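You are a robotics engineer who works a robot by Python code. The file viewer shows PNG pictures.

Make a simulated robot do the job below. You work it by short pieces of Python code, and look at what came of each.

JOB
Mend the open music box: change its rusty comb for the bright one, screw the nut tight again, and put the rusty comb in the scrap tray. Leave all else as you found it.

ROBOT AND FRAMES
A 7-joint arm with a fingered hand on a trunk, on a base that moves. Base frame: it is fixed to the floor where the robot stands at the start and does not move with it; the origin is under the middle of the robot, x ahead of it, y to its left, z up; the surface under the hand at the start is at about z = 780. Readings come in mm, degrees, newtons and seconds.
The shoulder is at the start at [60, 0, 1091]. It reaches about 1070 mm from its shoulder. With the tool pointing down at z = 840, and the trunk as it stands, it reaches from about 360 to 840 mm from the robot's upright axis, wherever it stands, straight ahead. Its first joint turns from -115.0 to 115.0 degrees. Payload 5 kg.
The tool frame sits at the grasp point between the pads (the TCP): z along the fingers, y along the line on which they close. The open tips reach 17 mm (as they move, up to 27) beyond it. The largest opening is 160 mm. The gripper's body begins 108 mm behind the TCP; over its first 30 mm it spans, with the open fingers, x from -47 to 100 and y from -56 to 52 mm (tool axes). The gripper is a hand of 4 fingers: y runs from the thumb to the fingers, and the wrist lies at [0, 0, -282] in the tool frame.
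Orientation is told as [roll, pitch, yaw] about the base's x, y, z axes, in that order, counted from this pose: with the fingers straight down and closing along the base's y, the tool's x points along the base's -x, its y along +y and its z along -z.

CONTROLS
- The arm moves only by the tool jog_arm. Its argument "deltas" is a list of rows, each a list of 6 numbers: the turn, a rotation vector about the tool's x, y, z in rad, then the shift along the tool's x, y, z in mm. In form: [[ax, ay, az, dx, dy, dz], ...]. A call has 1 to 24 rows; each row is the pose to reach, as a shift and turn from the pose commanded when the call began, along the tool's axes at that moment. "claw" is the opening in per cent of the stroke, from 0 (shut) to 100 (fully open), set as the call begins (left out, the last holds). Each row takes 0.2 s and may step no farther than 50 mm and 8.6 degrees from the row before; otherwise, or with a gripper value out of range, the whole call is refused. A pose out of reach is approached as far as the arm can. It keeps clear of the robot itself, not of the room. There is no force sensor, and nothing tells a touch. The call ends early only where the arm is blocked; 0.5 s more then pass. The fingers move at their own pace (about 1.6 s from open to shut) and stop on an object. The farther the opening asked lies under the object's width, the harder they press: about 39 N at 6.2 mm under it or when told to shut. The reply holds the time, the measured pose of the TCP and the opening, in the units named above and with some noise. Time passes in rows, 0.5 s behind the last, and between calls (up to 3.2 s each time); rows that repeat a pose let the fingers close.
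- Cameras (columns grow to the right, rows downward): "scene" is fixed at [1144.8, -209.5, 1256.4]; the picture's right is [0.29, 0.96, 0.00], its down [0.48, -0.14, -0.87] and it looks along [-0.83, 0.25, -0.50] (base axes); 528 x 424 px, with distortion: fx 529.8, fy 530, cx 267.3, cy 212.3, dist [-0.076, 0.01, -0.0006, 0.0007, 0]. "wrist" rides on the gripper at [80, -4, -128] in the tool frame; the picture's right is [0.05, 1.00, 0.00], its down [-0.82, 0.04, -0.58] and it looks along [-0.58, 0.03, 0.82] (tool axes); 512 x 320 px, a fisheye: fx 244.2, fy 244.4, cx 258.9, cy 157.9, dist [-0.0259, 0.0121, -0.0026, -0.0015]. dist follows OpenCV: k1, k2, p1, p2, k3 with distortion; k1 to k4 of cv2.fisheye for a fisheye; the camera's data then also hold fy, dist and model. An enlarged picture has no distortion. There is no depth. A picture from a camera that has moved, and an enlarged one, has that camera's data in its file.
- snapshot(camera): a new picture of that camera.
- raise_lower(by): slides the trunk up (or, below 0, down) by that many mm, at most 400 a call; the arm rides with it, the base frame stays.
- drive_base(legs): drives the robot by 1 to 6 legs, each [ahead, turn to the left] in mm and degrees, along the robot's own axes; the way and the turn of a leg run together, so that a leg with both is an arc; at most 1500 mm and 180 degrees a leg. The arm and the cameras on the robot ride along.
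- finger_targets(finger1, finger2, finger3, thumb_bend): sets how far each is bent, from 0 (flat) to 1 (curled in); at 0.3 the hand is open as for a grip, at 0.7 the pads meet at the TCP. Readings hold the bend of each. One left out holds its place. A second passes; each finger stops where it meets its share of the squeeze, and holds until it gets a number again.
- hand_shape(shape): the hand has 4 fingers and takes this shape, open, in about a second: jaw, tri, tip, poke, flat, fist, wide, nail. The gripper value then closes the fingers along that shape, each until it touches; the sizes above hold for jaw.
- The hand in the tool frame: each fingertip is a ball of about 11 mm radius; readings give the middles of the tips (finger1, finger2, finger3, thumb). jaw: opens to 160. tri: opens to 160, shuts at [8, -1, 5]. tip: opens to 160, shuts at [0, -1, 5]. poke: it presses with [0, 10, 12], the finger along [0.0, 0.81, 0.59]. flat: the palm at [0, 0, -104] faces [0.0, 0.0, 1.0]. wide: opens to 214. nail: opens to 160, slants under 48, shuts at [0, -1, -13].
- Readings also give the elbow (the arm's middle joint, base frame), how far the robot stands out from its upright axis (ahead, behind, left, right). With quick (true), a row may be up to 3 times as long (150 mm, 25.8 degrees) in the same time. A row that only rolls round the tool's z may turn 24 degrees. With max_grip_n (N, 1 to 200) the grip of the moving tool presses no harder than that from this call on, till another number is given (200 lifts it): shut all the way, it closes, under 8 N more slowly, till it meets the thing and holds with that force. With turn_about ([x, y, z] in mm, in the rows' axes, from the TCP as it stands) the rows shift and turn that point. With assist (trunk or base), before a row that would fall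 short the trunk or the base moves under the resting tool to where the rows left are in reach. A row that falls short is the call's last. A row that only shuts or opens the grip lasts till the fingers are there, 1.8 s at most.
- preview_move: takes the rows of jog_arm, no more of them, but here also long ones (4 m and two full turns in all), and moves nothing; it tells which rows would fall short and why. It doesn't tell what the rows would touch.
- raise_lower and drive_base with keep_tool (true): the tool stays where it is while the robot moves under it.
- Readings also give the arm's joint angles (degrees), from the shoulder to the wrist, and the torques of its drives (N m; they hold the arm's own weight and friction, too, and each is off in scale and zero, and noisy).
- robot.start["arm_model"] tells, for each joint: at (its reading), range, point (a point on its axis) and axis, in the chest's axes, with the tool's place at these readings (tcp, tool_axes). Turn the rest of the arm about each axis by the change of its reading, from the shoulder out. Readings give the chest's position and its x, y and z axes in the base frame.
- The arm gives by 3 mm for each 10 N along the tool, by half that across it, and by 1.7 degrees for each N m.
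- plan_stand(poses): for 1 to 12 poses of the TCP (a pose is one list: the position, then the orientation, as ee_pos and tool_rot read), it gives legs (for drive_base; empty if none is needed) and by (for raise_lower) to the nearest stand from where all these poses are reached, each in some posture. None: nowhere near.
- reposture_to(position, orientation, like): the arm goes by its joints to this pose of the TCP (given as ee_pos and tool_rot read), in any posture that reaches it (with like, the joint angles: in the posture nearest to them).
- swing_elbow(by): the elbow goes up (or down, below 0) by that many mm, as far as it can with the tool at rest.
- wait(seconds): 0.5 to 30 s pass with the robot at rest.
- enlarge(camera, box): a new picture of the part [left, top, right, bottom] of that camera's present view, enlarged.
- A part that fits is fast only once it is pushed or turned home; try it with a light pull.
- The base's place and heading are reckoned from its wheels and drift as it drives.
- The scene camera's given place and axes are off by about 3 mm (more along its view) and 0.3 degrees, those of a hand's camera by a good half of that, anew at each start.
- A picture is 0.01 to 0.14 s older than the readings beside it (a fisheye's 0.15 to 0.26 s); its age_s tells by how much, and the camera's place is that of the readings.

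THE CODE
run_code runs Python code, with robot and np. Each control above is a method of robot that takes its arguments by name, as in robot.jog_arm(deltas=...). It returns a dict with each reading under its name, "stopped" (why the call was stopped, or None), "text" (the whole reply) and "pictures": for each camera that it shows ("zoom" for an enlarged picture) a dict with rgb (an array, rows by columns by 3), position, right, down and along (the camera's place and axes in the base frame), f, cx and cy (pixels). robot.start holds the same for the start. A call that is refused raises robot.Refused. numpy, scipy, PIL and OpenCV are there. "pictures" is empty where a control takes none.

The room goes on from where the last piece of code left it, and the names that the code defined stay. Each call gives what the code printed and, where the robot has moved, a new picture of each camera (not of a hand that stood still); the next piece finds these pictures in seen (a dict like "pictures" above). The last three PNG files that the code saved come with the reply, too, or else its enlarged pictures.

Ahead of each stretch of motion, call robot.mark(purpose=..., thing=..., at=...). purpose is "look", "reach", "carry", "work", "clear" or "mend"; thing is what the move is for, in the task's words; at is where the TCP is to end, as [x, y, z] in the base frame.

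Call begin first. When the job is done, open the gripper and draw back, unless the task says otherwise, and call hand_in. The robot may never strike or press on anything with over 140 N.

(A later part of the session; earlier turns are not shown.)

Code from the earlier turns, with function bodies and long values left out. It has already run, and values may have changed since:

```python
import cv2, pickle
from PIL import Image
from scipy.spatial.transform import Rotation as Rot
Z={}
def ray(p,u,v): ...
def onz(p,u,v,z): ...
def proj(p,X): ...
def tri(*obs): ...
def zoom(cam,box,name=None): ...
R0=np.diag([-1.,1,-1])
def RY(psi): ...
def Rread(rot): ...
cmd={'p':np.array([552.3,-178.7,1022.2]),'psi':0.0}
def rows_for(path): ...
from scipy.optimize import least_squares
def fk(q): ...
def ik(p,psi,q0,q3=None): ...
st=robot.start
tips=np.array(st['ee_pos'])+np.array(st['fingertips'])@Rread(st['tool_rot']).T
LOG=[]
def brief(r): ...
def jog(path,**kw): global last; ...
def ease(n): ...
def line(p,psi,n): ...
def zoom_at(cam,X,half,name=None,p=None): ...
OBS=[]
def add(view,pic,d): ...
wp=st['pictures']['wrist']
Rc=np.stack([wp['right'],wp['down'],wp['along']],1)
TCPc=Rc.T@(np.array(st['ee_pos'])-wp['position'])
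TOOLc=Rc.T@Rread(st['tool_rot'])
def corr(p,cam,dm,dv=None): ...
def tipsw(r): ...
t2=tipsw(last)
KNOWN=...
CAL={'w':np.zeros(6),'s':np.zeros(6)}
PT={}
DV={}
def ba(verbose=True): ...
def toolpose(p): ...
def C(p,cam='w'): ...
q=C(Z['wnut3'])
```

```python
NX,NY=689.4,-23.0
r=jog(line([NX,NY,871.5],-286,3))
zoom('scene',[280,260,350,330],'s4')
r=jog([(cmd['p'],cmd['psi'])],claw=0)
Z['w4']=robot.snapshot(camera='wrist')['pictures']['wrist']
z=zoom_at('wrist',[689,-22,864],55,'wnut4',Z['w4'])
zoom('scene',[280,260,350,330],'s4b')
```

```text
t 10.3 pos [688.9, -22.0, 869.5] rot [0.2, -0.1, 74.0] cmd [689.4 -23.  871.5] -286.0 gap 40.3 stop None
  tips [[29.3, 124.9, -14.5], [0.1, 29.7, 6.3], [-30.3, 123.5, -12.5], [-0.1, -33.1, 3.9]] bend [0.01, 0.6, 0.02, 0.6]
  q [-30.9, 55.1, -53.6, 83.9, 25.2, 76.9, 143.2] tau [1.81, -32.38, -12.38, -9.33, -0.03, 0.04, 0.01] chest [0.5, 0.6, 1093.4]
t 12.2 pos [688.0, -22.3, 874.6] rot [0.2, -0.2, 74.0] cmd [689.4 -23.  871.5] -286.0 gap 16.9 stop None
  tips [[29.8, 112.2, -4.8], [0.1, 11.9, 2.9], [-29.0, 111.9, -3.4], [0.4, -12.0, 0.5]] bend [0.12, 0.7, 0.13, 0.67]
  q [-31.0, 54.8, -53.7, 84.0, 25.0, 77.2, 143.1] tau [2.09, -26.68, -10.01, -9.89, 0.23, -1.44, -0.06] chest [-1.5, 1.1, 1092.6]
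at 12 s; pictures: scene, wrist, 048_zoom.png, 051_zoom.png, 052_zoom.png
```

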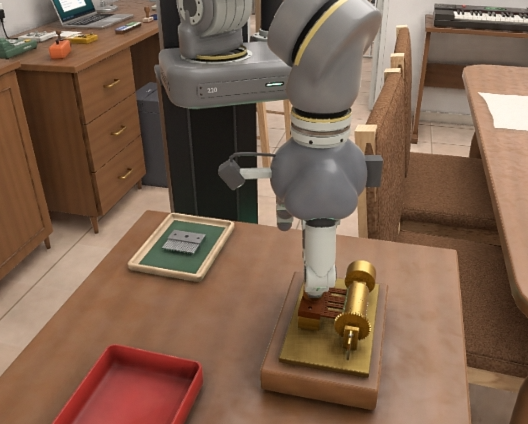

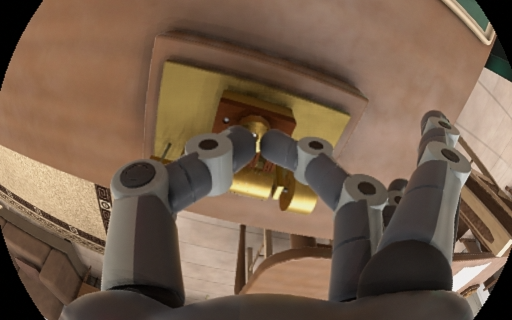

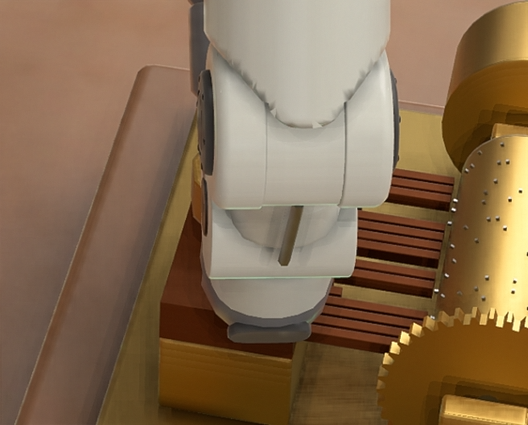

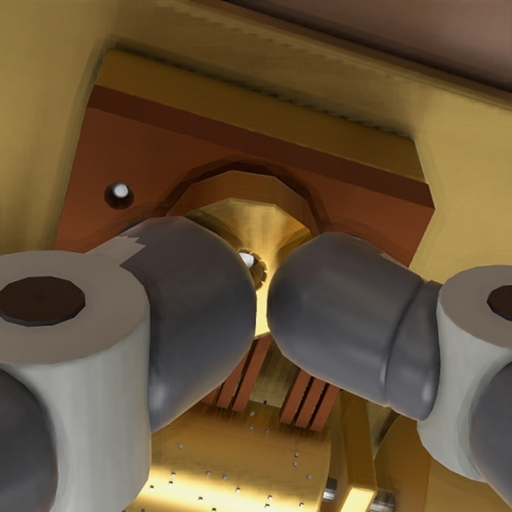

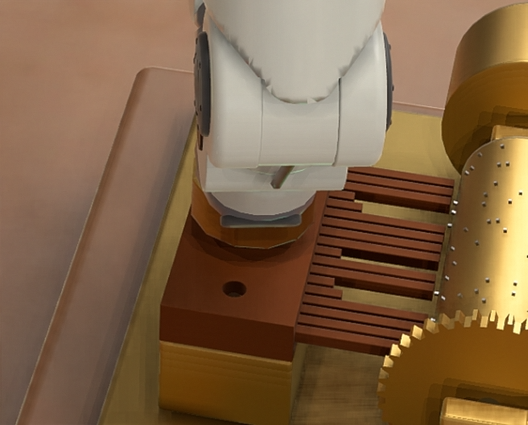

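```python
add('w4','wnut4',dict(hA=(119,196),cAb=(87,107),cBb=(434,209)))
ba()
print(tipsw(last))
q=C(Z['wnut4']);print(proj(q,tipsw(last)),proj(q,PT['nut']))
q=C(Z['s4b'],'s');print(proj(q,tipsw(last)),proj(q,PT['nut']),q['f'])
q=C(Z['s4'],'s');print(proj(q,tipsw(LOG[-2])))
zoom('scene',[295,275,335,315],'s4c')
zoom('wrist',[230,110,290,170],'w4c')
q=C(Z['w4c']);print(proj(q,tipsw(last)),q['f'],np.linalg.norm(tipsw(last)-q['position'],axis=1))
```

```text
cost 38.40237131828532 w [ 1.43 -0.43 -0.17  0.26  0.07 -0.04] [0.59 0.7  0.88 0.13 0.12 0.16] 
s [-5.23  2.25 -3.47 -0.36 -0.1   0.28]
w0 [ 0.13 -0.27  0.07 -0.01  0.02 -0.19]
w1 [-0.21  0.12 -0.1  -0.   -0.    0.08]
w2 [ 0.33 -0.5  -0.3  -0.01 -0.02  0.07]
w3 [ 0.39  0.46  0.28 -0.   -0.03  0.06]
w4 [-0.84  0.01  0.05  0.01  0.03 -0.07]
cAb [706.32 -47.88 851.09] [0.35 0.31 0.96]
cAf [719.57 -25.94 851.19] [0.39 0.37 0.98]
cBb [658.82 -18.87 851.27] [0.33 0.35 0.98]
cBf [672.14   3.21 851.36] [0.37 0.41 1.  ]
fan [770.57 -12.12 860.4 ] [0.53 0.48 1.  ]
feltL [ 466.79 -217.44  786.86] [0.77 0.69 1.44]
feltR [ 516.63 -138.26  787.09] [0.59 0.54 1.3 ]
hA [706.24 -32.79 851.42] [0.35 0.33 0.95]
hB [672.27 -11.76 851.22] [0.35 0.39 1.04]
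n0 [ 425.39 -135.98  796.15] [0.81 0.7  1.62]
n2 [ 435.75 -118.96  795.81] [0.77 0.69 1.58]
nc2 [ 429.33 -105.54  796.24] [0.79 0.72 1.62]
nc3 [ 451.19 -119.27  796.07] [0.72 0.66 1.51]
nt1 [ 442.17 -178.04  793.51] [0.79 0.68 1.53]
nt2 [ 470.3  -133.27  793.18] [0.67 0.62 1.43]
nut [689.16 -22.33 864.27] [0.34 0.34 0.93]
plB [608.89  -1.13 820.64] [0.47 0.48 1.19]
[('w0', 'cAb', 0.93), ('w0', 'cAf', 0.72), ('w0', 'plB', 0.5), ('s', 'cBb', 0.54), ('s', 'cBf', 0.37), ('s', 'cAf', 0.68), ('w3', 'cBb', 0.39), ('s', 'known', 1.13), ('s', 'known', 0.38)]
[[571.94426256 -20.04113957 879.6875688 ]
 [676.52651146 -19.10367948 871.74122477]
 [588.4366675   36.4040612  878.49178898]
 [699.42365947 -25.98983112 874.05672227]]
[[1162.33744053  166.08900424]
 [ 336.11800155  300.26674041]
 [ 955.98275259  507.26294798]
 [ 168.22648281  299.88799353]] [[245.89625413 272.14521697]]
[[  79.40098784 -200.49123229]
 [ 249.81809665   98.31738619]
 [ 341.31791709 -198.24651262]
 [ 259.63307481  164.54175291]] [[256.14678515 169.34452413]] 3186.3
[[  81.99237607 -245.79613837]
 [ 243.54876967   80.77645684]
 [ 344.94076114 -238.39962014]
 [ 273.95860435  274.07914837]]
[[1842.05166736   54.37736234]
 [ 373.2512872   292.91000948]
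 [1475.20742503  660.89470462]
 [  74.78442123  292.23669735]] 1910.0 [176.26140667 154.85618649 201.9912815  152.27262145]
at 12 s; pictures: 054_zoom.png, 055_zoom.png
```

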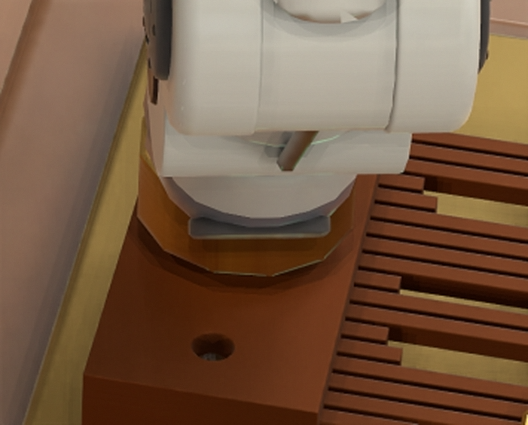

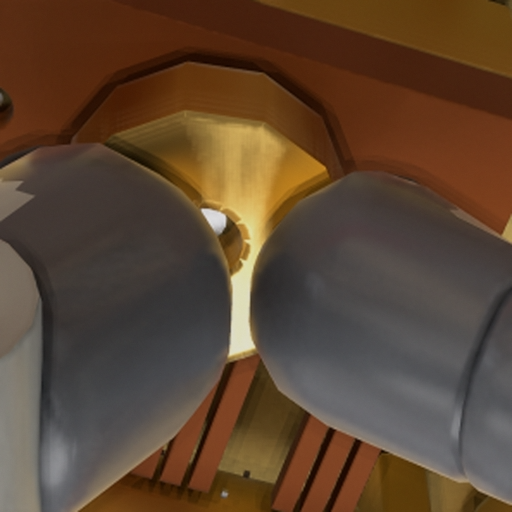

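```python
robot.mark(purpose='mend',thing='nut',at=[689,-22.3,867])
NX,NY=689.7,-23.2
r=jog([([NX,NY,872.5],-286),([NX,NY,872.5],-286),([NX,NY,871],-286),([NX,NY,868.7],-286)],claw=19)
zoom('scene',[295,275,335,315],'s5')
zoom('wrist',[205,90,305,190],'w5')
print(tipsw(r))
```

```text
t 13.5 pos [689.1, -22.7, 868.4] rot [0.2, -0.2, 74.0] cmd [689.7 -23.2 868.7] -286.0 gap 32.5 stop None
  tips [[30.0, 125.2, -14.8], [0.1, 26.0, 6.2], [-29.5, 117.9, -9.3], [-0.4, -29.3, 4.0]] bend [0.01, 0.62, 0.06, 0.62]
  q [-30.8, 55.3, -53.5, 83.9, 25.5, 76.8, 143.1] tau [1.61, -31.42, -11.67, -9.76, -0.02, 0.08, 0.07] chest [0.2, 0.1, 1091.7]
[[560.51669866 -17.09345484 883.53212702]
 [664.06485894 -15.60313363 862.29048286]
 [583.92105051  38.11295928 878.21440619]
 [717.36557565 -30.37400955 864.29916954]]
at 14 s; pictures: scene, wrist, 057_zoom.png, 058_zoom.png
```

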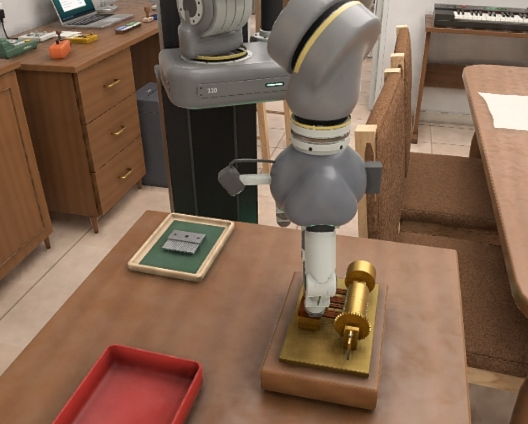

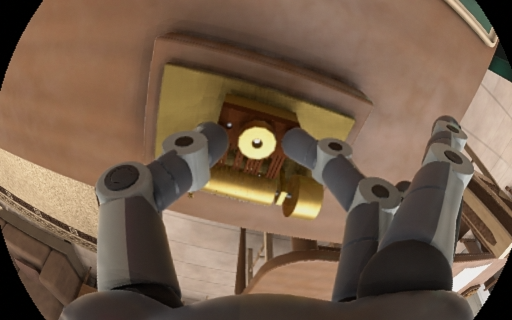

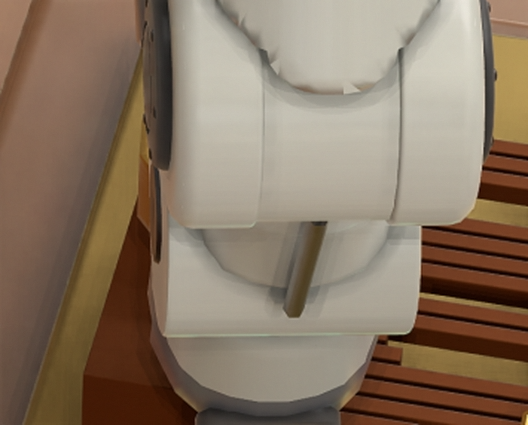

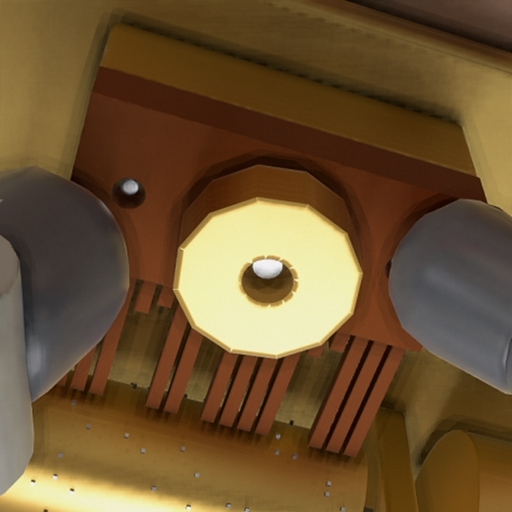

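```python
add('w5','w5',dict(nut=(268.5,281),hA=(129,193),cAb=(91,92),cBf=(421,350)))
ba()
r=jog([(cmd['p'],cmd['psi'])],claw=0,max_grip_n=15)
zoom('scene',[285,270,345,330],'s6')
zoom('wrist',[205,90,305,190],'w6')
print(tipsw(r))
```

```text
cost 49.89415070176449 w [ 1.41 -0.81 -0.59  0.18  0.07  0.  ] [0.55 0.68 0.87 0.13 0.12 0.15] 
s [-4.81  1.74 -3.55 -0.41 -0.12  0.29]
w0 [ 0.13 -0.31  0.01 -0.02  0.02 -0.18]
w1 [-0.14  0.05 -0.02 -0.   -0.01  0.09]
w2 [ 0.33 -0.33 -0.4  -0.01 -0.02  0.08]
w3 [ 0.63  0.76  0.27 -0.01 -0.05  0.11]
w4 [-0.58  0.33  0.17  0.01  0.03 -0.05]
w5 [-0.41 -0.75 -0.05  0.03  0.03 -0.08]
cAb [706.61 -47.8  851.39] [0.33 0.3  0.96]
cAf [719.81 -25.88 851.25] [0.37 0.36 0.97]
cBb [659.   -18.77 851.27] [0.32 0.34 0.97]
cBf [672.23   3.29 851.11] [0.34 0.4  0.99]
fan [770.81 -12.05 860.54] [0.52 0.47 0.99]
feltL [ 466.73 -217.48  786.59] [0.76 0.68 1.44]
feltR [ 516.65 -138.25  786.86] [0.58 0.54 1.3 ]
hA [706.46 -32.7  851.52] [0.34 0.32 0.94]
hB [672.47 -11.66 851.21] [0.34 0.38 1.04]
n0 [ 425.3  -135.96  795.81] [0.8  0.7  1.62]
n2 [ 435.68 -118.92  795.48] [0.75 0.69 1.59]
nc2 [ 429.26 -105.49  795.9 ] [0.77 0.71 1.63]
nc3 [ 451.14 -119.24  795.76] [0.7  0.65 1.52]
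nt1 [ 442.09 -178.05  793.2 ] [0.77 0.67 1.53]
nt2 [ 470.27 -133.25  792.89] [0.66 0.61 1.44]
nut [689.38 -22.25 864.27] [0.32 0.34 0.92]
plB [609.02  -1.03 820.56] [0.45 0.48 1.18]
[('w0', 'cAb', 1.04), ('w0', 'cAf', 0.73), ('w0', 'plB', 0.49), ('s', 'cAb', 0.47), ('s', 'cBb', 0.57), ('s', 'cBf', 0.4), ('s', 'cAf', 0.69), ('w3', 'cBb', 0.36), ('w5', 'cBf', 0.49), ('s', 'known', 1.26), ('s', 'known', 0.4), ('s', 'known', 0.36), ('s', 'known', 0.41)]
t 14.4 pos [689.3, -22.6, 868.3] rot [0.1, -0.2, 74.0] cmd [689.7 -23.2 868.7] -286.0 gap 24.5 stop None
  tips [[30.6, 123.7, -13.9], [1.0, 20.7, 5.8], [-29.5, 117.9, -9.3], [-0.4, -27.4, 4.3]] bend [0.02, 0.65, 0.06, 0.63]
  q [-30.8, 55.3, -53.5, 84.0, 25.5, 76.6, 143.1] tau [1.4, -30.05, -12.07, -9.23, -0.12, 0.4, -0.01] chest [0.3, 0.1, 1091.7]
[[561.96739624 -17.97219152 882.30897602]
 [669.12209249 -17.83344078 862.5326816 ]
 [584.10512789  38.21827209 877.90867635]
 [715.74575371 -29.75129229 863.9536073 ]]
at 16 s; pictures: scene, wrist, 061_zoom.png, 062_zoom.png
```

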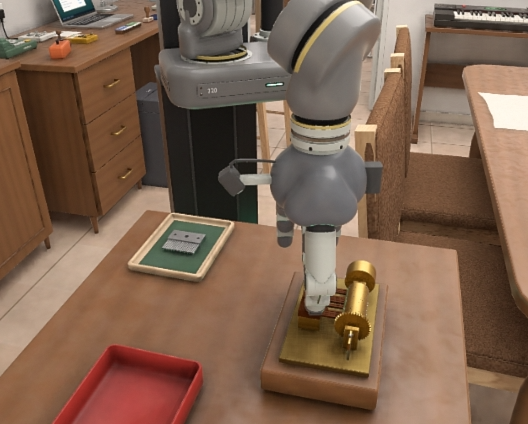

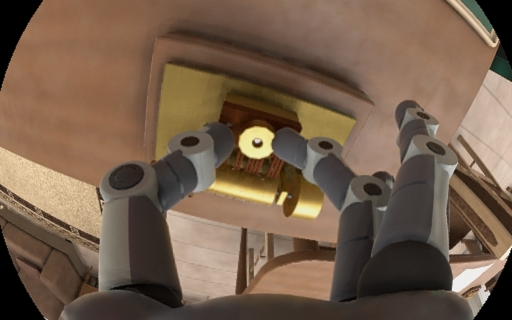

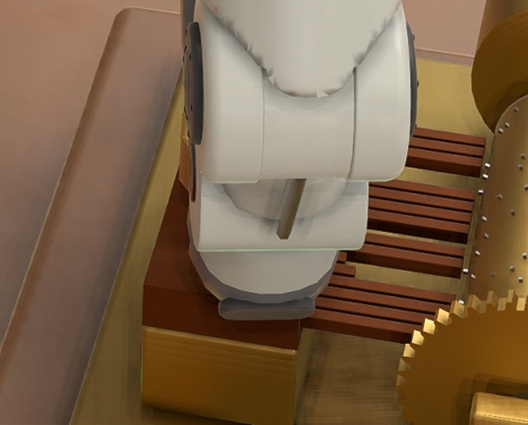

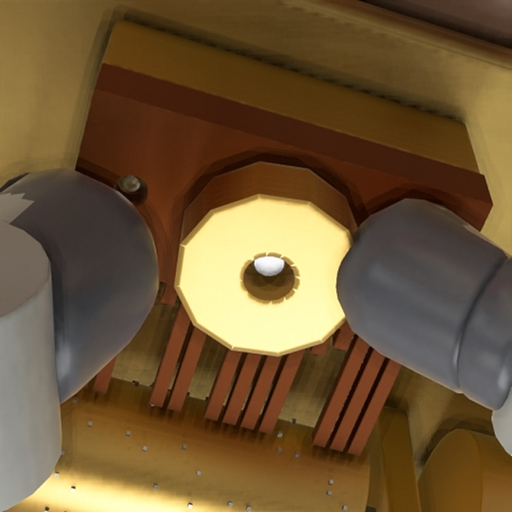

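```python
robot.mark(purpose='work',thing='nut',at=[689.3,-22.4,870])
r=jog([([NX,NY,870.7],-286),([NX,NY,870.7],-284),([NX,NY,870.3],-276),([NX,NY,870],-266),([NX,NY,869.7],-256)])
zoom('scene',[285,265,345,325],'s7')
zoom('wrist',[205,90,305,190],'w7')
print(tipsw(r))
```

```text
t 17.6 pos [689.4, -22.9, 868.9] rot [-0.2, 0.1, 104.2] cmd [689.7 -23.2 869.7] -256.0 gap 21.1 stop None
  tips [[29.6, 94.7, 3.5], [0.7, 18.9, 6.3], [-29.6, 95.8, 3.7], [0.3, -21.1, 2.9]] bend [0.27, 0.66, 0.27, 0.65]
  q [-27.3, 51.6, -46.3, 84.2, 20.1, 72.3, 118.2] tau [2.51, -31.85, -11.35, -11.34, -0.16, -0.31, 0.01] chest [0.2, -0.0, 1091.7]
[[604.86865625 -74.82949086 865.12112419]
 [671.27335412 -28.22026864 862.5352965 ]
 [589.2808618  -17.70842367 864.81396256]
 [709.93978802 -18.01717779 866.07419832]]
at 18 s; pictures: scene, wrist, 065_zoom.png, 066_zoom.png
```

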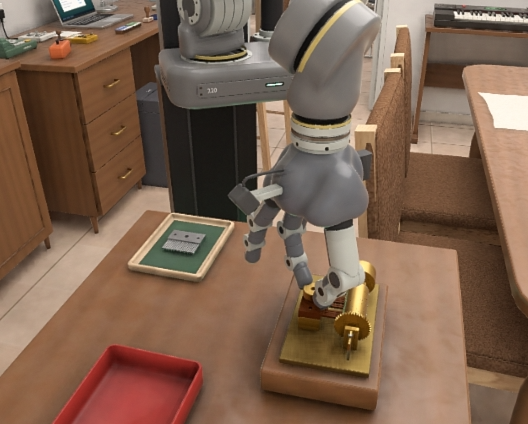

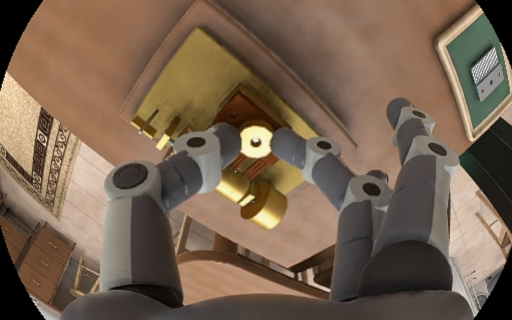

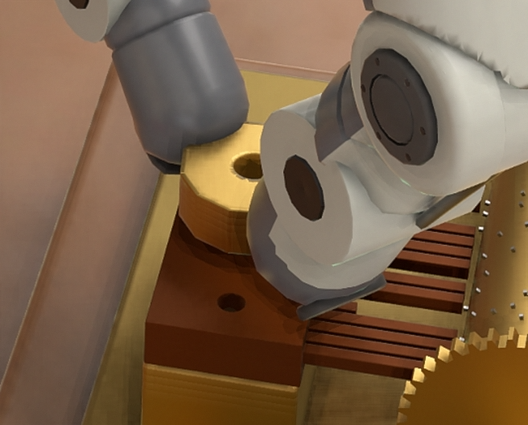

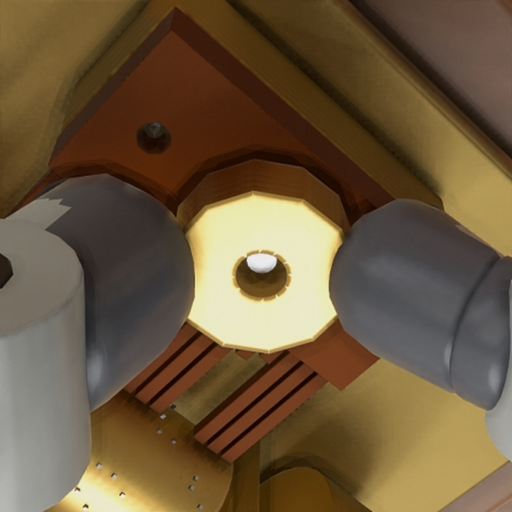

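```python
r=jog(line([NX,NY,870.6],-181,5),claw=11,max_grip_n=15)
zoom('scene',[285,265,345,325],'s8')
zoom('wrist',[205,90,305,190],'w8')
print(tipsw(r))
```

```text
t 19.1 pos [690.2, -23.0, 869.6] rot [-0.2, -0.1, 179.0] cmd [689.7 -23.2 870.6] -181.0 gap 20.6 stop None
  tips [[29.6, 94.7, 3.5], [-0.3, 18.6, 4.2], [-29.6, 95.8, 3.7], [0.3, -21.1, 2.9]] bend [0.27, 0.66, 0.27, 0.65]
  q [-16.0, 45.4, -27.4, 84.0, 5.3, 66.0, 55.6] tau [1.98, -31.94, -7.84, -10.96, -0.38, 0.12, 0.02] chest [0.2, 0.2, 1091.7]
[[ 718.13624256 -118.18925822  865.71780075]
 [ 689.56824671  -41.5770297   865.33562957]
 [ 658.92580811 -118.25519886  865.617286  ]
 [ 690.86344193   -1.89837044  866.77315112]]
at 19 s; pictures: scene, wrist, 069_zoom.png, 070_zoom.png
```

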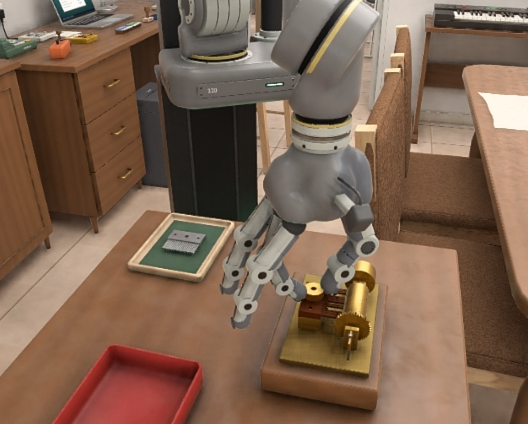

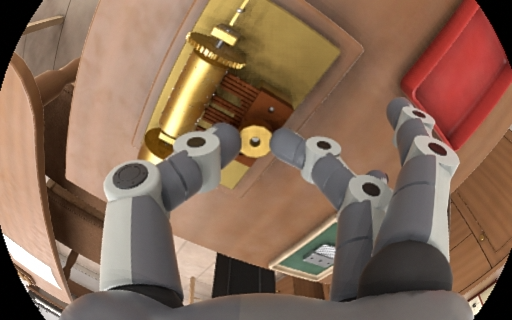

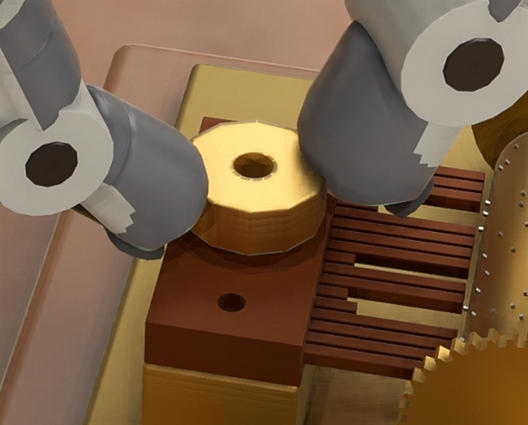

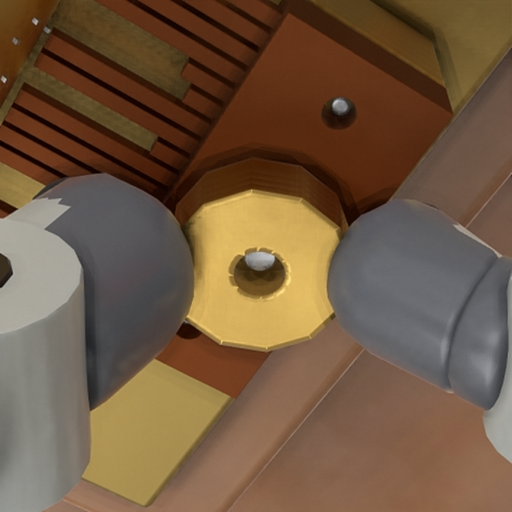

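```python
r=robot.finger_targets(finger1=0,finger3=0);last=r;brief(r)
print(r['text'])
q=C(Z['s8'],'s');print(proj(q,PT['nut']),proj(q,PT['hA']),proj(q,PT['nut']+[0,0,1]))
zoom('wrist',[205,90,305,190],'w9')
```

```text
t 20.0 pos [690.0, -23.0, 869.6] rot [-0.2, 0.0, 179.0] cmd [689.7 -23.2 870.6] -181.0 gap 125.7 stop None
  tips [[29.9, 115.8, -8.6], [-0.3, 18.6, 4.2], [-29.7, 115.5, -7.3], [0.3, -21.1, 2.9]] bend [0.1, 0.66, 0.09, 0.65]
  q [-16.1, 45.3, -27.4, 84.1, 5.4, 65.9, 55.6] tau [2.08, -31.73, -7.08, -9.99, -0.3, 0.61, -0.08] chest [0.4, 0.1, 1091.7]
clock: 20.0
ee_pos: [690.0, -23.0, 869.6]
tool_rot: [-0.2, 0.0, 179.0]
finger_gap: 125.7
shape: fingers
bend: [0.1, 0.66, 0.09, 0.65]
fingertips: [[29.9, 115.8, -8.6], [-0.3, 18.6, 4.2], [-29.7, 115.5, -7.3], [0.3, -21.1, 2.9]]
joint angles: [-16.1, 45.3, -27.4, 84.1, 5.4, 65.9, 55.6]
joint torques: [2.08, -31.73, -7.08, -9.99, -0.3, 0.61, -0.08]
elbow: [354.6, 65.2, 1339.3]
trunk travel left (down, up): [-700.0, 290.0]
robot x, y, heading: [0.2, -1.2, -0.0]
stands out: [796.0, 302.0, 345.0, 345.0]
chest position: [0.4, 0.1, 1091.7]
chest axes: [[1.0, -0.0001, -0.0003], [0.0001, 1.0, -0.0001], [0.0003, 0.0001, 1.0]]
[[255.10128067 162.68873297]] [[230.24381367 297.48033802]] [[255.3332863  157.97442509]]
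at 20 s; pictures: scene, wrist, 073_zoom.png
```

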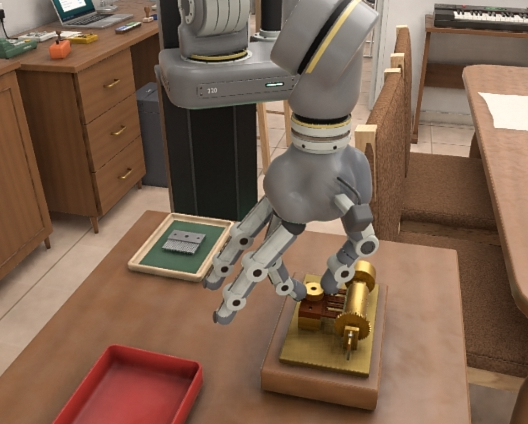

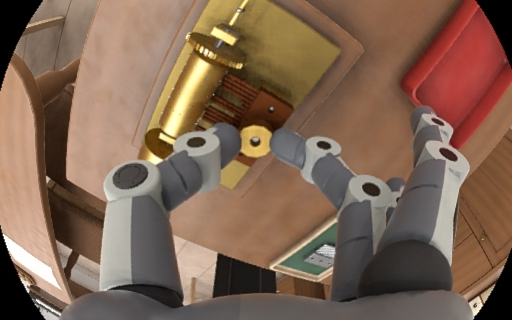

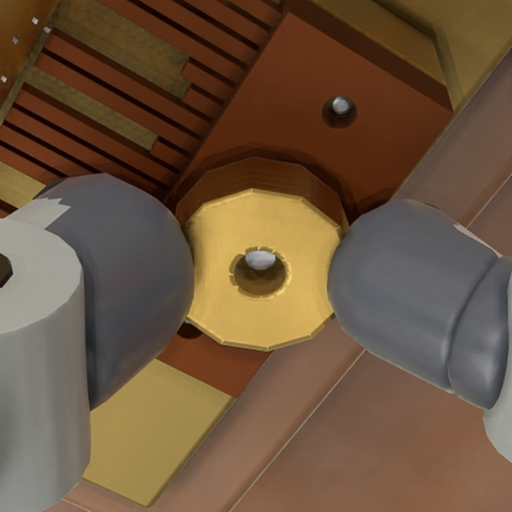

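```python
z=zoom('scene',[285,270,355,340],'nut9')
def crop(p,u,v,h,s):
    return cv2.resize(np.ascontiguousarray(p['rgb'][v-h:v+h,u-h:u+h]),None,fx=s,fy=s,interpolation=cv2.INTER_CUBIC)
def save(name,*ims): Image.fromarray(np.hstack(ims)).save(name)
save('a.png',crop(Z['nut0'],225,145,100,2.5),crop(z,225,145,100,2.5))
def shift(a,b,u,v,hw,hh,m=25):
    A=cv2.cvtColor(a['rgb'],cv2.COLOR_RGB2GRAY).astype(np.float32);B=cv2.cvtColor(b['rgb'],cv2.COLOR_RGB2GRAY).astype(np.float32)
    T=A[v-hh:v+hh,u-hw:u+hw];y0=max(v-hh-m,0);x0=max(u-hw-m,0);S=B[y0:v+hh+m,x0:u+hw+m]
    M=cv2.matchTemplate(S,T,cv2.TM_CCOEFF_NORMED);j,i=np.unravel_index(M.argmax(),M.shape)
    def sub(a,b,c): return 0.5*(a-c)/(a-2*b+c)
    try: di=sub(*M[j,i-1:i+2]);dj=sub(*M[j-1:j+2,i])
    except Exception: di=dj=0
    return round(float(x0+i+di-(u-hw)),2),round(float(y0+j+dj-(v-hh)),2),round(float(M.max()),2)
print(shift(Z['nut0'],z,225,108,25,18),shift(Z['nut0'],z,204,225,20,15),shift(Z['nut0'],z,430,280,40,35))
# box frame
ax=PT['hA']-PT['hB'];ax[2]=0;ax/=np.linalg.norm(ax);ay=np.array([-ax[1],ax[0],0]);O=(PT['hA']+PT['hB'])/2
print(np.degrees(np.arctan2(ax[1],ax[0])),O)
def bx(X): X=np.array(X)-O;return np.array([X@ax,X@ay,X[2]]).round(1)
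q1=C(Z['wbox1'])
for nm,u,v in [('barrel far corner',62,80),('barrel near corner',131,86),('gear',370,111),('cylL',184,68),('cylR',352,78),('fanL',436,33),('fanR',503,40),('axleL',47,5),('axle',370,30)]:
    print(nm,bx(onz(q1,u,v,848 if 'fan' not in nm else 857)))
```

```text
(-0.22, 2.69, 0.99) (1.37, 3.56, 0.95) (1.15, 3.69, 0.84)
-31.76000104866409 [689.46101904 -22.17973487 851.36810494]
barrel far corner [-69.9  31.9  -3.4]
barrel near corner [-46.3  32.   -3.4]
gear [37.4 30.9 -3.4]
cylL [-28.2  37.7  -3.4]
cylR [29.4 39.  -3.4]
fanL [52.5 50.   5.6]
fanR [74.4 49.8  5.6]
axleL [-72.9  49.8  -3.4]
axle [32.9 51.  -3.4]
at 20 s; pictures: a.png
```

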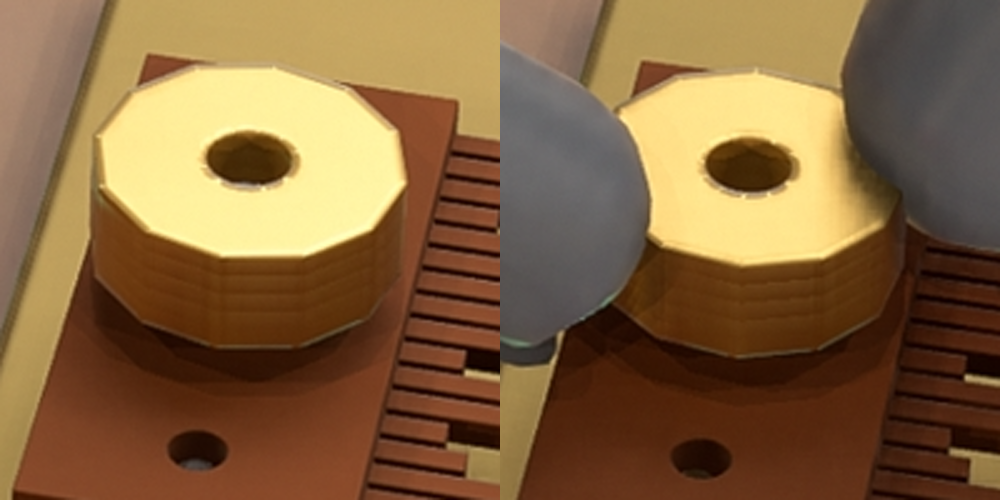

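```python
try:
    r=jog(line([NX,NY,870.9],74,12))
except robot.Refused as e:
    print('refused',e)
    r=jog(line([NX,NY,870.6],74,12))
z=zoom('scene',[285,270,355,340],'nut10')
zoom('wrist',[205,90,305,190],'w10')
```

```text
t 22.8 pos [689.6, -22.0, 869.9] rot [-0.3, 0.2, 74.2] cmd [689.7 -23.2 870.9] 74.0 gap 128.1 stop None
  tips [[30.4, 118.6, -9.8], [0.5, 18.4, 5.9], [-30.0, 118.6, -9.6], [0.3, -21.1, 2.9]] bend [0.08, 0.66, 0.07, 0.65]
  q [21.2, 45.5, 29.1, 84.4, -43.0, 66.1, -167.8] tau [2.54, -30.5, 1.4, -10.37, -0.18, 0.27, -0.07] chest [-0.0, 0.2, 1091.7]
at 23 s; pictures: scene, wrist, 077_zoom.png, 078_zoom.png
```

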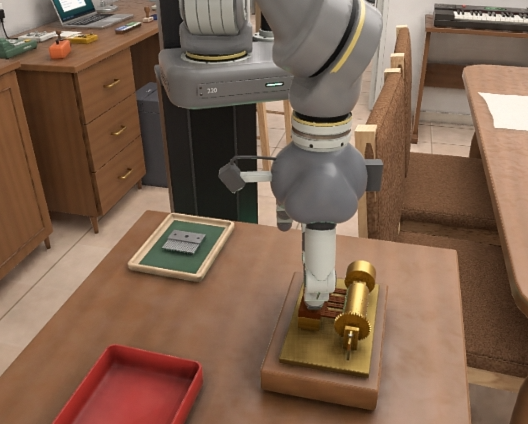

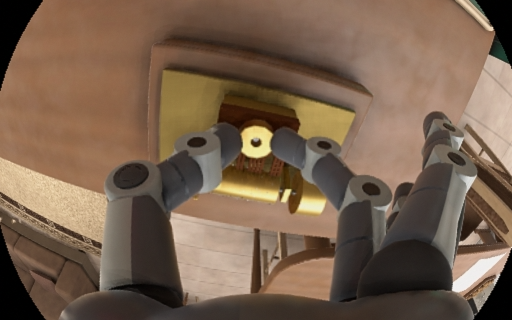

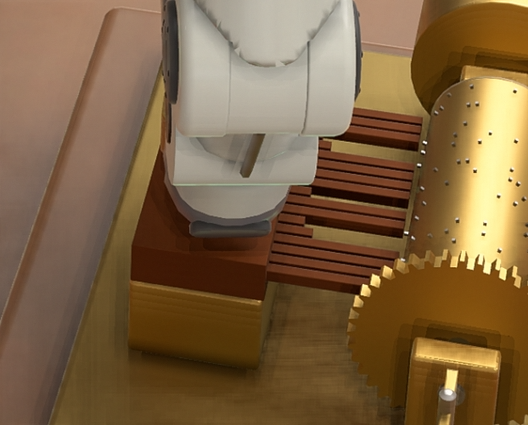

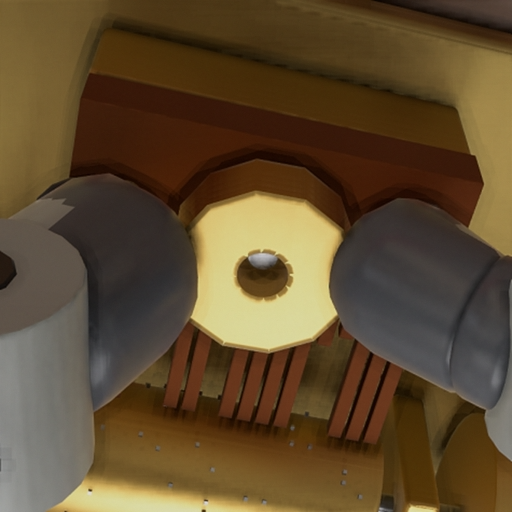

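```python
q=C(Z['w10'])
a=onz(q,81,100,851.3);b=onz(q,483,184,851.3);print(a,b,np.degrees(np.arctan2(*(a-b)[[1,0]])))
q=C(Z['w6'])
a=onz(q,87,88,851.3);b=onz(q,492,200,851.3);print(a,b,np.degrees(np.arctan2(*(a-b)[[1,0]])))
z=zoom('scene',[270,245,400,385],'box10')
for u,v in [(150,85),(410,125),(100,345),(358,390),(45,375),(340,60),(305,320),(160,215)]:
    print((u,v),shift(Z['box0'],z,u,v,16,16,12))
z2=zoom('scene',[130,200,240,290],'tray10');print(shift(Z['tray0'],z2,273,170,40,30))
```

```text
[710.57630707 -45.98063217 851.3       ] [660.27440405 -22.04826454 851.3       ] -25.443918255478195
[707.3226873  -48.17632298 851.3       ] [658.7482673  -20.22051897 851.3       ] -29.92151253852505
(150, 85) (-1.03, 1.66, 0.92)
(410, 125) (-0.63, 1.11, 0.94)
(100, 345) (0.54, 3.41, 0.93)
(358, 390) (1.04, 1.98, 0.99)
(45, 375) (-0.78, 7.32, 0.93)
(340, 60) (-0.87, 1.1, 0.99)
(305, 320) (0.91, 2.4, 0.96)
(160, 215) (0.66, 1.71, 0.82)
(0.0, -0.0, 1.0)
at 23 s; pictures: 080_zoom.png, 081_zoom.png
```

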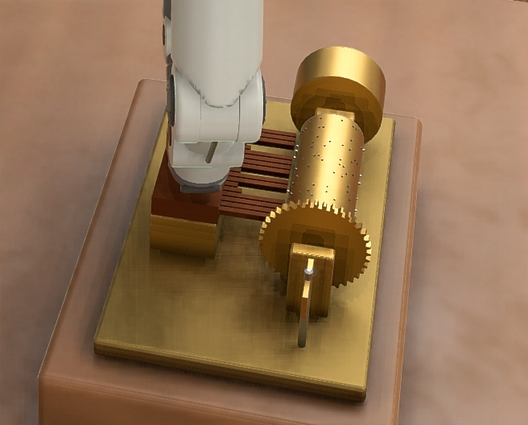

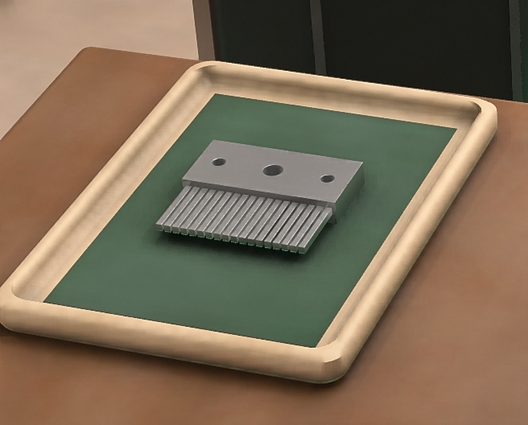

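```python
z=zoom('wrist',[205,90,305,190],'w11')
print({a:b for a,b in z.items() if a!='rgb'});print({a:b for a,b in Z['w10'].items() if a!='rgb'});print({a:b for a,b in Z['w6'].items() if a!='rgb'})
for L in LOG:
    P,R=fk(L['joint angles']);print((P+L['chest position']-L['ee_pos']).round(1),Rot.from_matrix(R@R0).as_euler('xyz',degrees=True).round(2),L['tool_rot'])
```

```text
{'position': array([ 672.2, -101.3,  999.7]), 'right': array([-0.9751,  0.2218, -0.0061]), 'down': array([0.1781, 0.7985, 0.575 ]), 'along': array([ 0.1325,  0.5596, -0.8181]), 'f': 1195.2, 'cx': 276.2, 'cy': 349.7, 'age_s': 0.208}
{'position': array([ 672.2, -101.3,  999.7]), 'right': array([-0.9751,  0.2218, -0.0061]), 'down': array([0.1781, 0.7985, 0.575 ]), 'along': array([ 0.1325,  0.5596, -0.8181]), 'f': 1195.2, 'cx': 276.2, 'cy': 349.7, 'age_s': 0.208}
{'position': array([ 671. , -101.6,  995.9]), 'right': array([-0.9735,  0.2289, -0.003 ]), 'down': array([0.1847, 0.793 , 0.5806]), 'along': array([ 0.1352,  0.5647, -0.8142]), 'f': 1195.2, 'cx': 276.2, 'cy': 349.7, 'age_s': 0.206}
[ 0.4  0.7 -1.4] [-0.07 -0.07 -0.03] [0.0, 0.1, 0.0]
[ 0.5 -0.6 -0.8] [   0.02    0.02 -121.04] [-0.1, 0.0, -121.0]
[ 1.3  0.5 -0.2] [  0.    -0.07 148.62] [-0.1, -0.1, 148.7]
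[-0.1 -0.5  1.4] [ 0.18 -0.14 73.64] [0.2, -0.2, 73.7]
[0.6 0.5 2.5] [ 0.16 -0.13 73.96] [0.2, -0.1, 74.0]
[-1.3  2.1 -0.5] [ 0.22 -0.26 73.97] [0.2, -0.2, 74.0]
[ 0.2  0.9 -0.4] [ 0.21 -0.25 73.94] [0.2, -0.2, 74.0]
[-0.1 -0.2 -0.7] [ 0.15 -0.13 73.97] [0.1, -0.2, 74.0]
[ 0.1  0.2 -0.4] [ -0.15   0.06 104.13] [-0.2, 0.1, 104.2]
[-0.5 -0.1 -0.9] [ -0.07   0.02 178.97] [-0.2, -0.1, 179.0]
[-0.1  1.  -0.5] [ -0.14   0.11 179.03] [-0.2, 0.0, 179.0]
[-0.8  0.  -0.2] [-0.3   0.21 74.28] [-0.3, 0.2, 74.2]
at 23 s; pictures: 082_zoom.png
```

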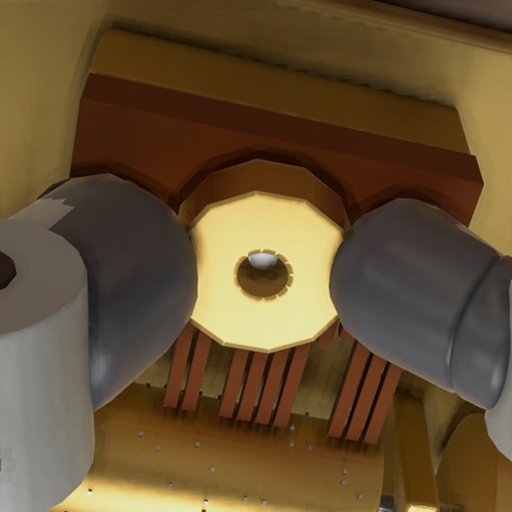

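```python
r=robot.wait(seconds=0.5);last=r;brief(r)
z=zoom('wrist',[205,90,305,190],'w11')
```

```text
t 23.3 pos [689.6, -22.3, 870.1] rot [0.0, 0.2, 74.4] cmd [689.7 -23.2 870.9] 74.0 gap 128.1 stop None
  tips [[30.4, 118.6, -9.8], [0.5, 18.4, 5.9], [-30.0, 118.6, -9.6], [0.3, -21.1, 2.9]] bend [0.08, 0.66, 0.07, 0.65]
  q [21.3, 45.7, 29.1, 84.0, -43.0, 66.7, -168.5] tau [2.93, -29.46, 1.4, -10.6, -0.4, 0.59, 0.04] chest [0.1, 0.2, 1091.7]
at 23 s; pictures: scene, wrist, 084_zoom.png
```

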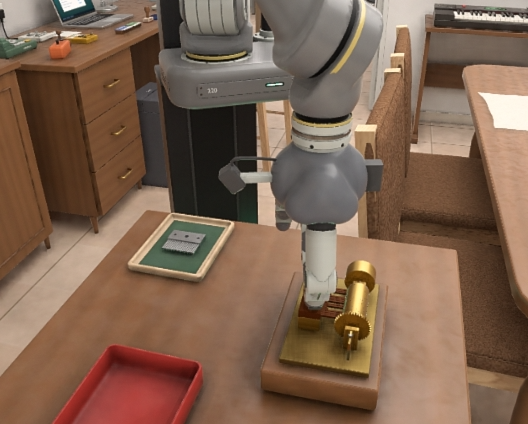

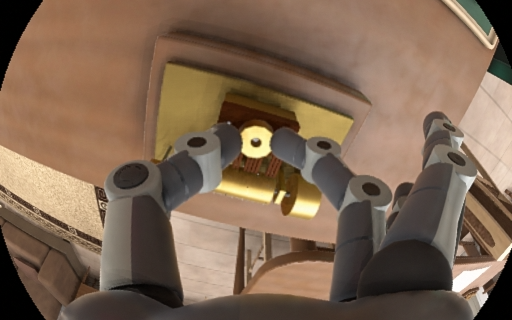

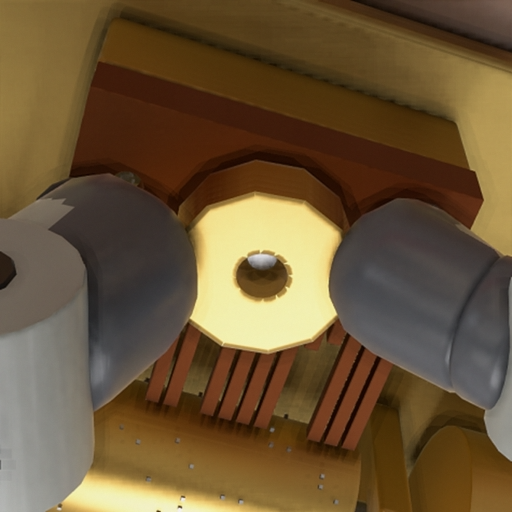

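```python
def prof(total,vmax=23.5,ramp=(0.3,0.7)):
    # cumulative fractions with eased start and end
    r_=np.array(ramp);n=max(0,int(np.ceil(abs(total)/vmax-2*r_.sum())))
    w=np.r_[r_,np.ones(n),r_[::-1]];return np.cumsum(w)/w.sum()
def turn(psi,z,bump=0,lead=0,xy=None,vmax=23.5,**kw):
    p0=cmd['p'].copy();a=cmd['psi'];p1=np.array([*(xy if xy is not None else (NX,NY)),z])
    path=[(p0,a)]*lead
    for t in prof(psi-a,vmax):
        path.append((p0+(p1-p0)*t+[0,0,bump*min(1,8*t,8*(1-t))],a+(psi-a)*t))
    return jog(path,**kw)
NX,NY=690.3,-23.5
robot.mark(purpose='reach',thing='nut',at=[690,-22.7,870])
r=turn(-286,871.3,bump=1.5,lead=1,claw=21)
zoom('wrist',[205,90,305,190],'w12')
```

```text
t 28.4 pos [689.8, -22.0, 870.0] rot [0.1, 0.2, 73.8] cmd [690.3 -23.5 871.3] -286.0 gap 34.2 stop None
  tips [[30.0, 124.8, -15.3], [-0.3, 27.4, 5.4], [-29.5, 125.1, -15.2], [0.3, -29.2, 3.6]] bend [0.01, 0.62, 0.01, 0.61]
  q [-30.6, 54.8, -52.9, 83.7, 24.3, 76.5, 144.2] tau [1.62, -31.78, -11.5, -9.42, -0.2, 0.12, -0.07] chest [0.1, 0.2, 1091.4]
at 28 s; pictures: scene, wrist, 087_zoom.png
```

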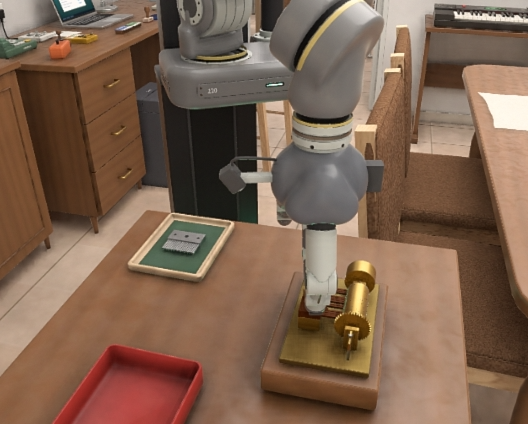

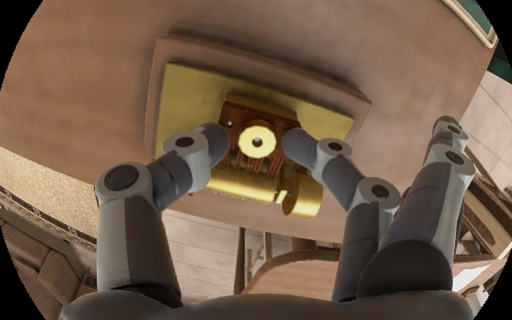

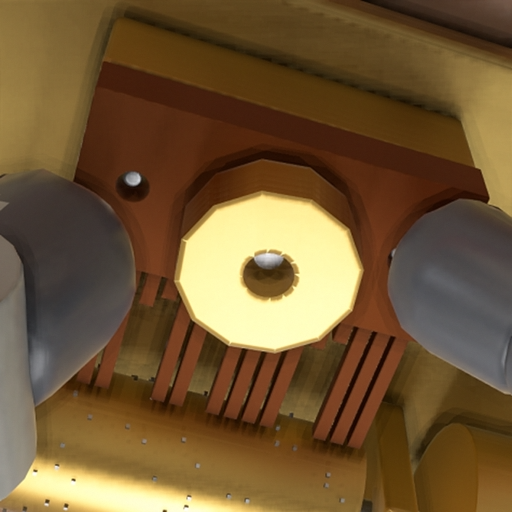

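```python
zoom('wrist',[237,122,277,162],'w12b')
robot.mark(purpose='work',thing='nut',at=[690,-22.7,872])
r=robot.finger_targets(finger2=0.7,thumb_bend=0.7);last=r;brief(r)
zoom('wrist',[205,90,305,190],'w13')
```

```text
t 29.7 pos [691.4, -22.7, 871.2] rot [0.0, 0.2, 74.1] cmd [690.3 -23.5 871.3] -286.0 gap 132.7 stop None
  tips [[30.0, 124.8, -15.3], [0.4, 23.2, 9.5], [-29.5, 125.1, -15.2], [-0.4, -19.1, 6.2]] bend [0.01, 0.63, 0.01, 0.69]
  q [-30.4, 54.8, -52.9, 83.4, 24.2, 76.5, 144.0] tau [1.51, -28.59, -10.32, -7.29, -0.62, 2.42, -0.04] chest [0.7, -0.0, 1091.4]
at 30 s; pictures: scene, wrist, 089_zoom.png, 091_zoom.png
```

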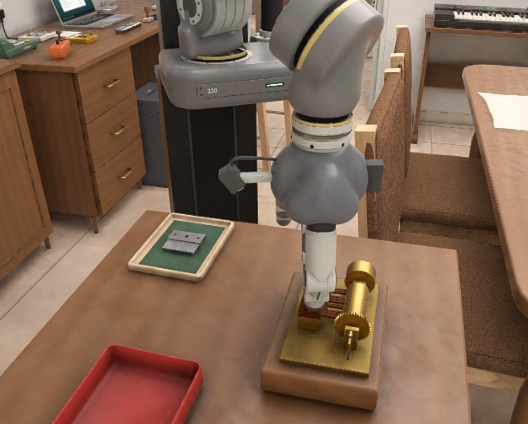

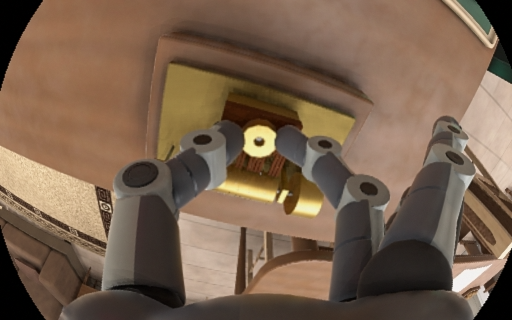

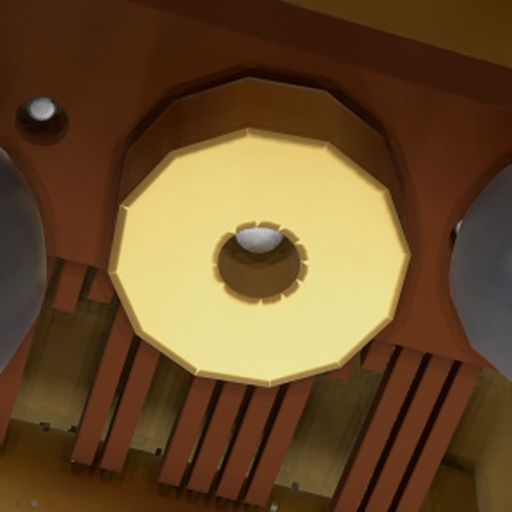

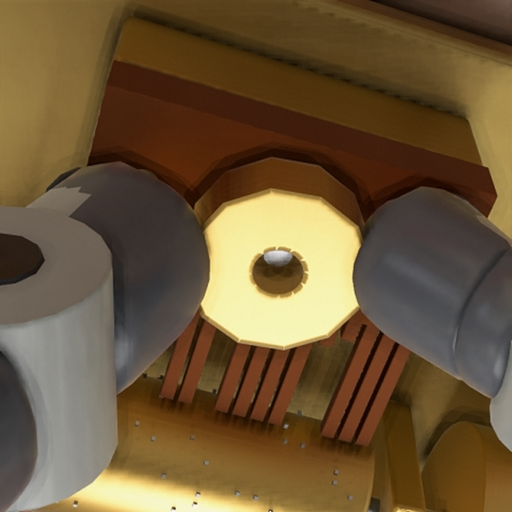

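```python
r=jog([([NX,NY,873.6],-286),([NX,NY,873.8],-279),([NX,NY,873.8],-263),([NX,NY,873.8],-247),([NX,NY,873.8],-241)])
zoom('wrist',[205,90,305,190],'w14')
zoom('scene',[285,265,345,325],'s14')
print(tipsw(r))
```

```text
t 31.2 pos [690.0, -22.6, 879.9] rot [-0.2, 0.1, 119.0] cmd [690.3 -23.5 873.8] -241.0 gap 125.2 stop None
  tips [[30.0, 124.8, -15.3], [0.0, 17.3, 7.6], [-29.5, 125.1, -15.2], [0.3, -11.3, 4.5]] bend [0.01, 0.65, 0.01, 0.71]
  q [-24.6, 49.1, -41.9, 83.6, 15.6, 71.5, 106.3] tau [1.79, -24.57, -6.33, -8.65, 0.15, -0.42, -0.03] chest [-1.5, -0.7, 1092.0]
[[ 595.33310378 -109.34562516  894.8166107 ]
 [ 674.89885581  -30.98598734  872.2396697 ]
 [ 566.2249818   -57.45125887  894.61171723]
 [ 700.04609789  -17.38326381  875.44000217]]
at 31 s; pictures: scene, wrist, 094_zoom.png, 095_zoom.png
```

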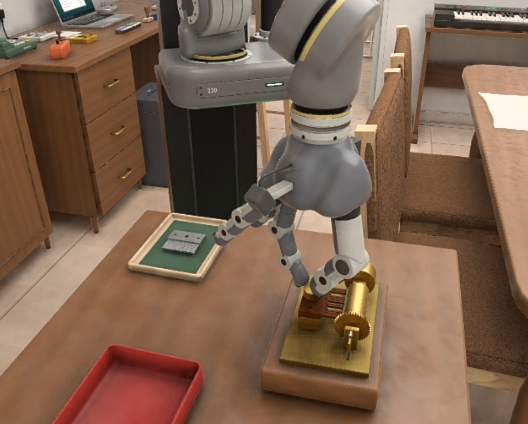

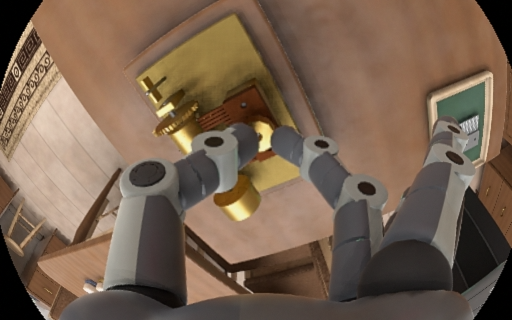

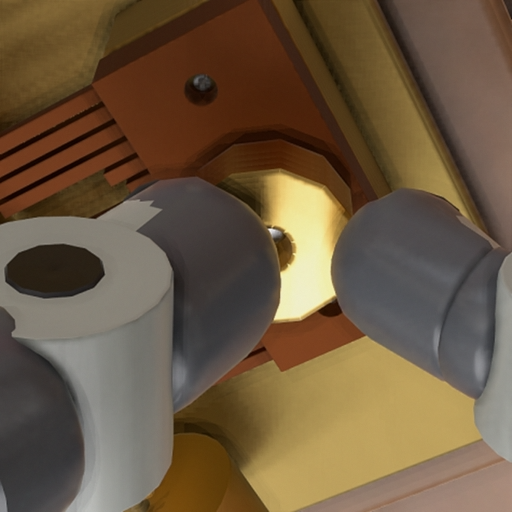

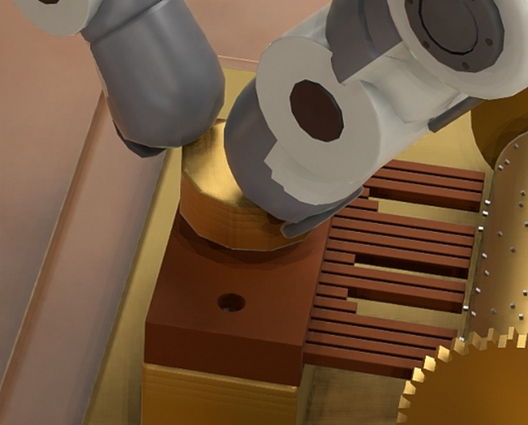

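```python
robot.mark(purpose='mend',thing='nut',at=[690,-22.7,869.5])
r=jog([([NX,NY,875],-241),([NX,NY,874],-241),([NX,NY,870.6],-241)],claw=20)
r=jog([(cmd['p'],cmd['psi'])],claw=11,max_grip_n=15)
zoom('wrist',[205,90,305,190],'w15')
zoom('scene',[285,265,345,325],'s15')
print(tipsw(r))
```

```text
t 32.2 pos [691.3, -22.1, 871.2] rot [0.0, -0.2, 119.1] cmd [690.3 -23.5 870.6] -241.0 gap 32.9 stop None
  tips [[30.0, 124.8, -15.3], [-0.1, 28.4, 6.8], [-29.5, 125.1, -15.2], [-0.8, -26.9, 3.3]] bend [0.01, 0.61, 0.01, 0.62]
  q [-24.6, 49.6, -41.6, 83.7, 16.0, 71.0, 106.4] tau [2.08, -33.55, -10.1, -11.14, -0.08, 0.13, 0.04] chest [0.6, -0.9, 1091.5]
t 33.5 pos [688.8, -22.8, 869.4] rot [0.2, -0.1, 118.9] cmd [690.3 -23.5 870.6] -241.0 gap 22.3 stop None
  tips [[30.6, 108.1, -2.2], [0.1, 17.9, 5.8], [-30.8, 106.8, -0.7], [-0.3, -22.8, 3.5]] bend [0.16, 0.67, 0.16, 0.64]
  q [-24.6, 49.7, -41.6, 83.9, 16.0, 71.0, 106.4] tau [0.62, -33.06, -8.55, -13.15, 0.38, -0.42, -0.02] chest [0.1, -0.9, 1091.8]
[[ 608.96017661 -101.83190782  871.92391504]
 [ 673.15504465  -31.53926599  863.6623522 ]
 [ 580.41892746  -47.45043604  870.52655179]
 [ 708.60177     -11.51902475  865.82096352]]
at 33 s; pictures: scene, wrist, 099_zoom.png, 100_zoom.png
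```

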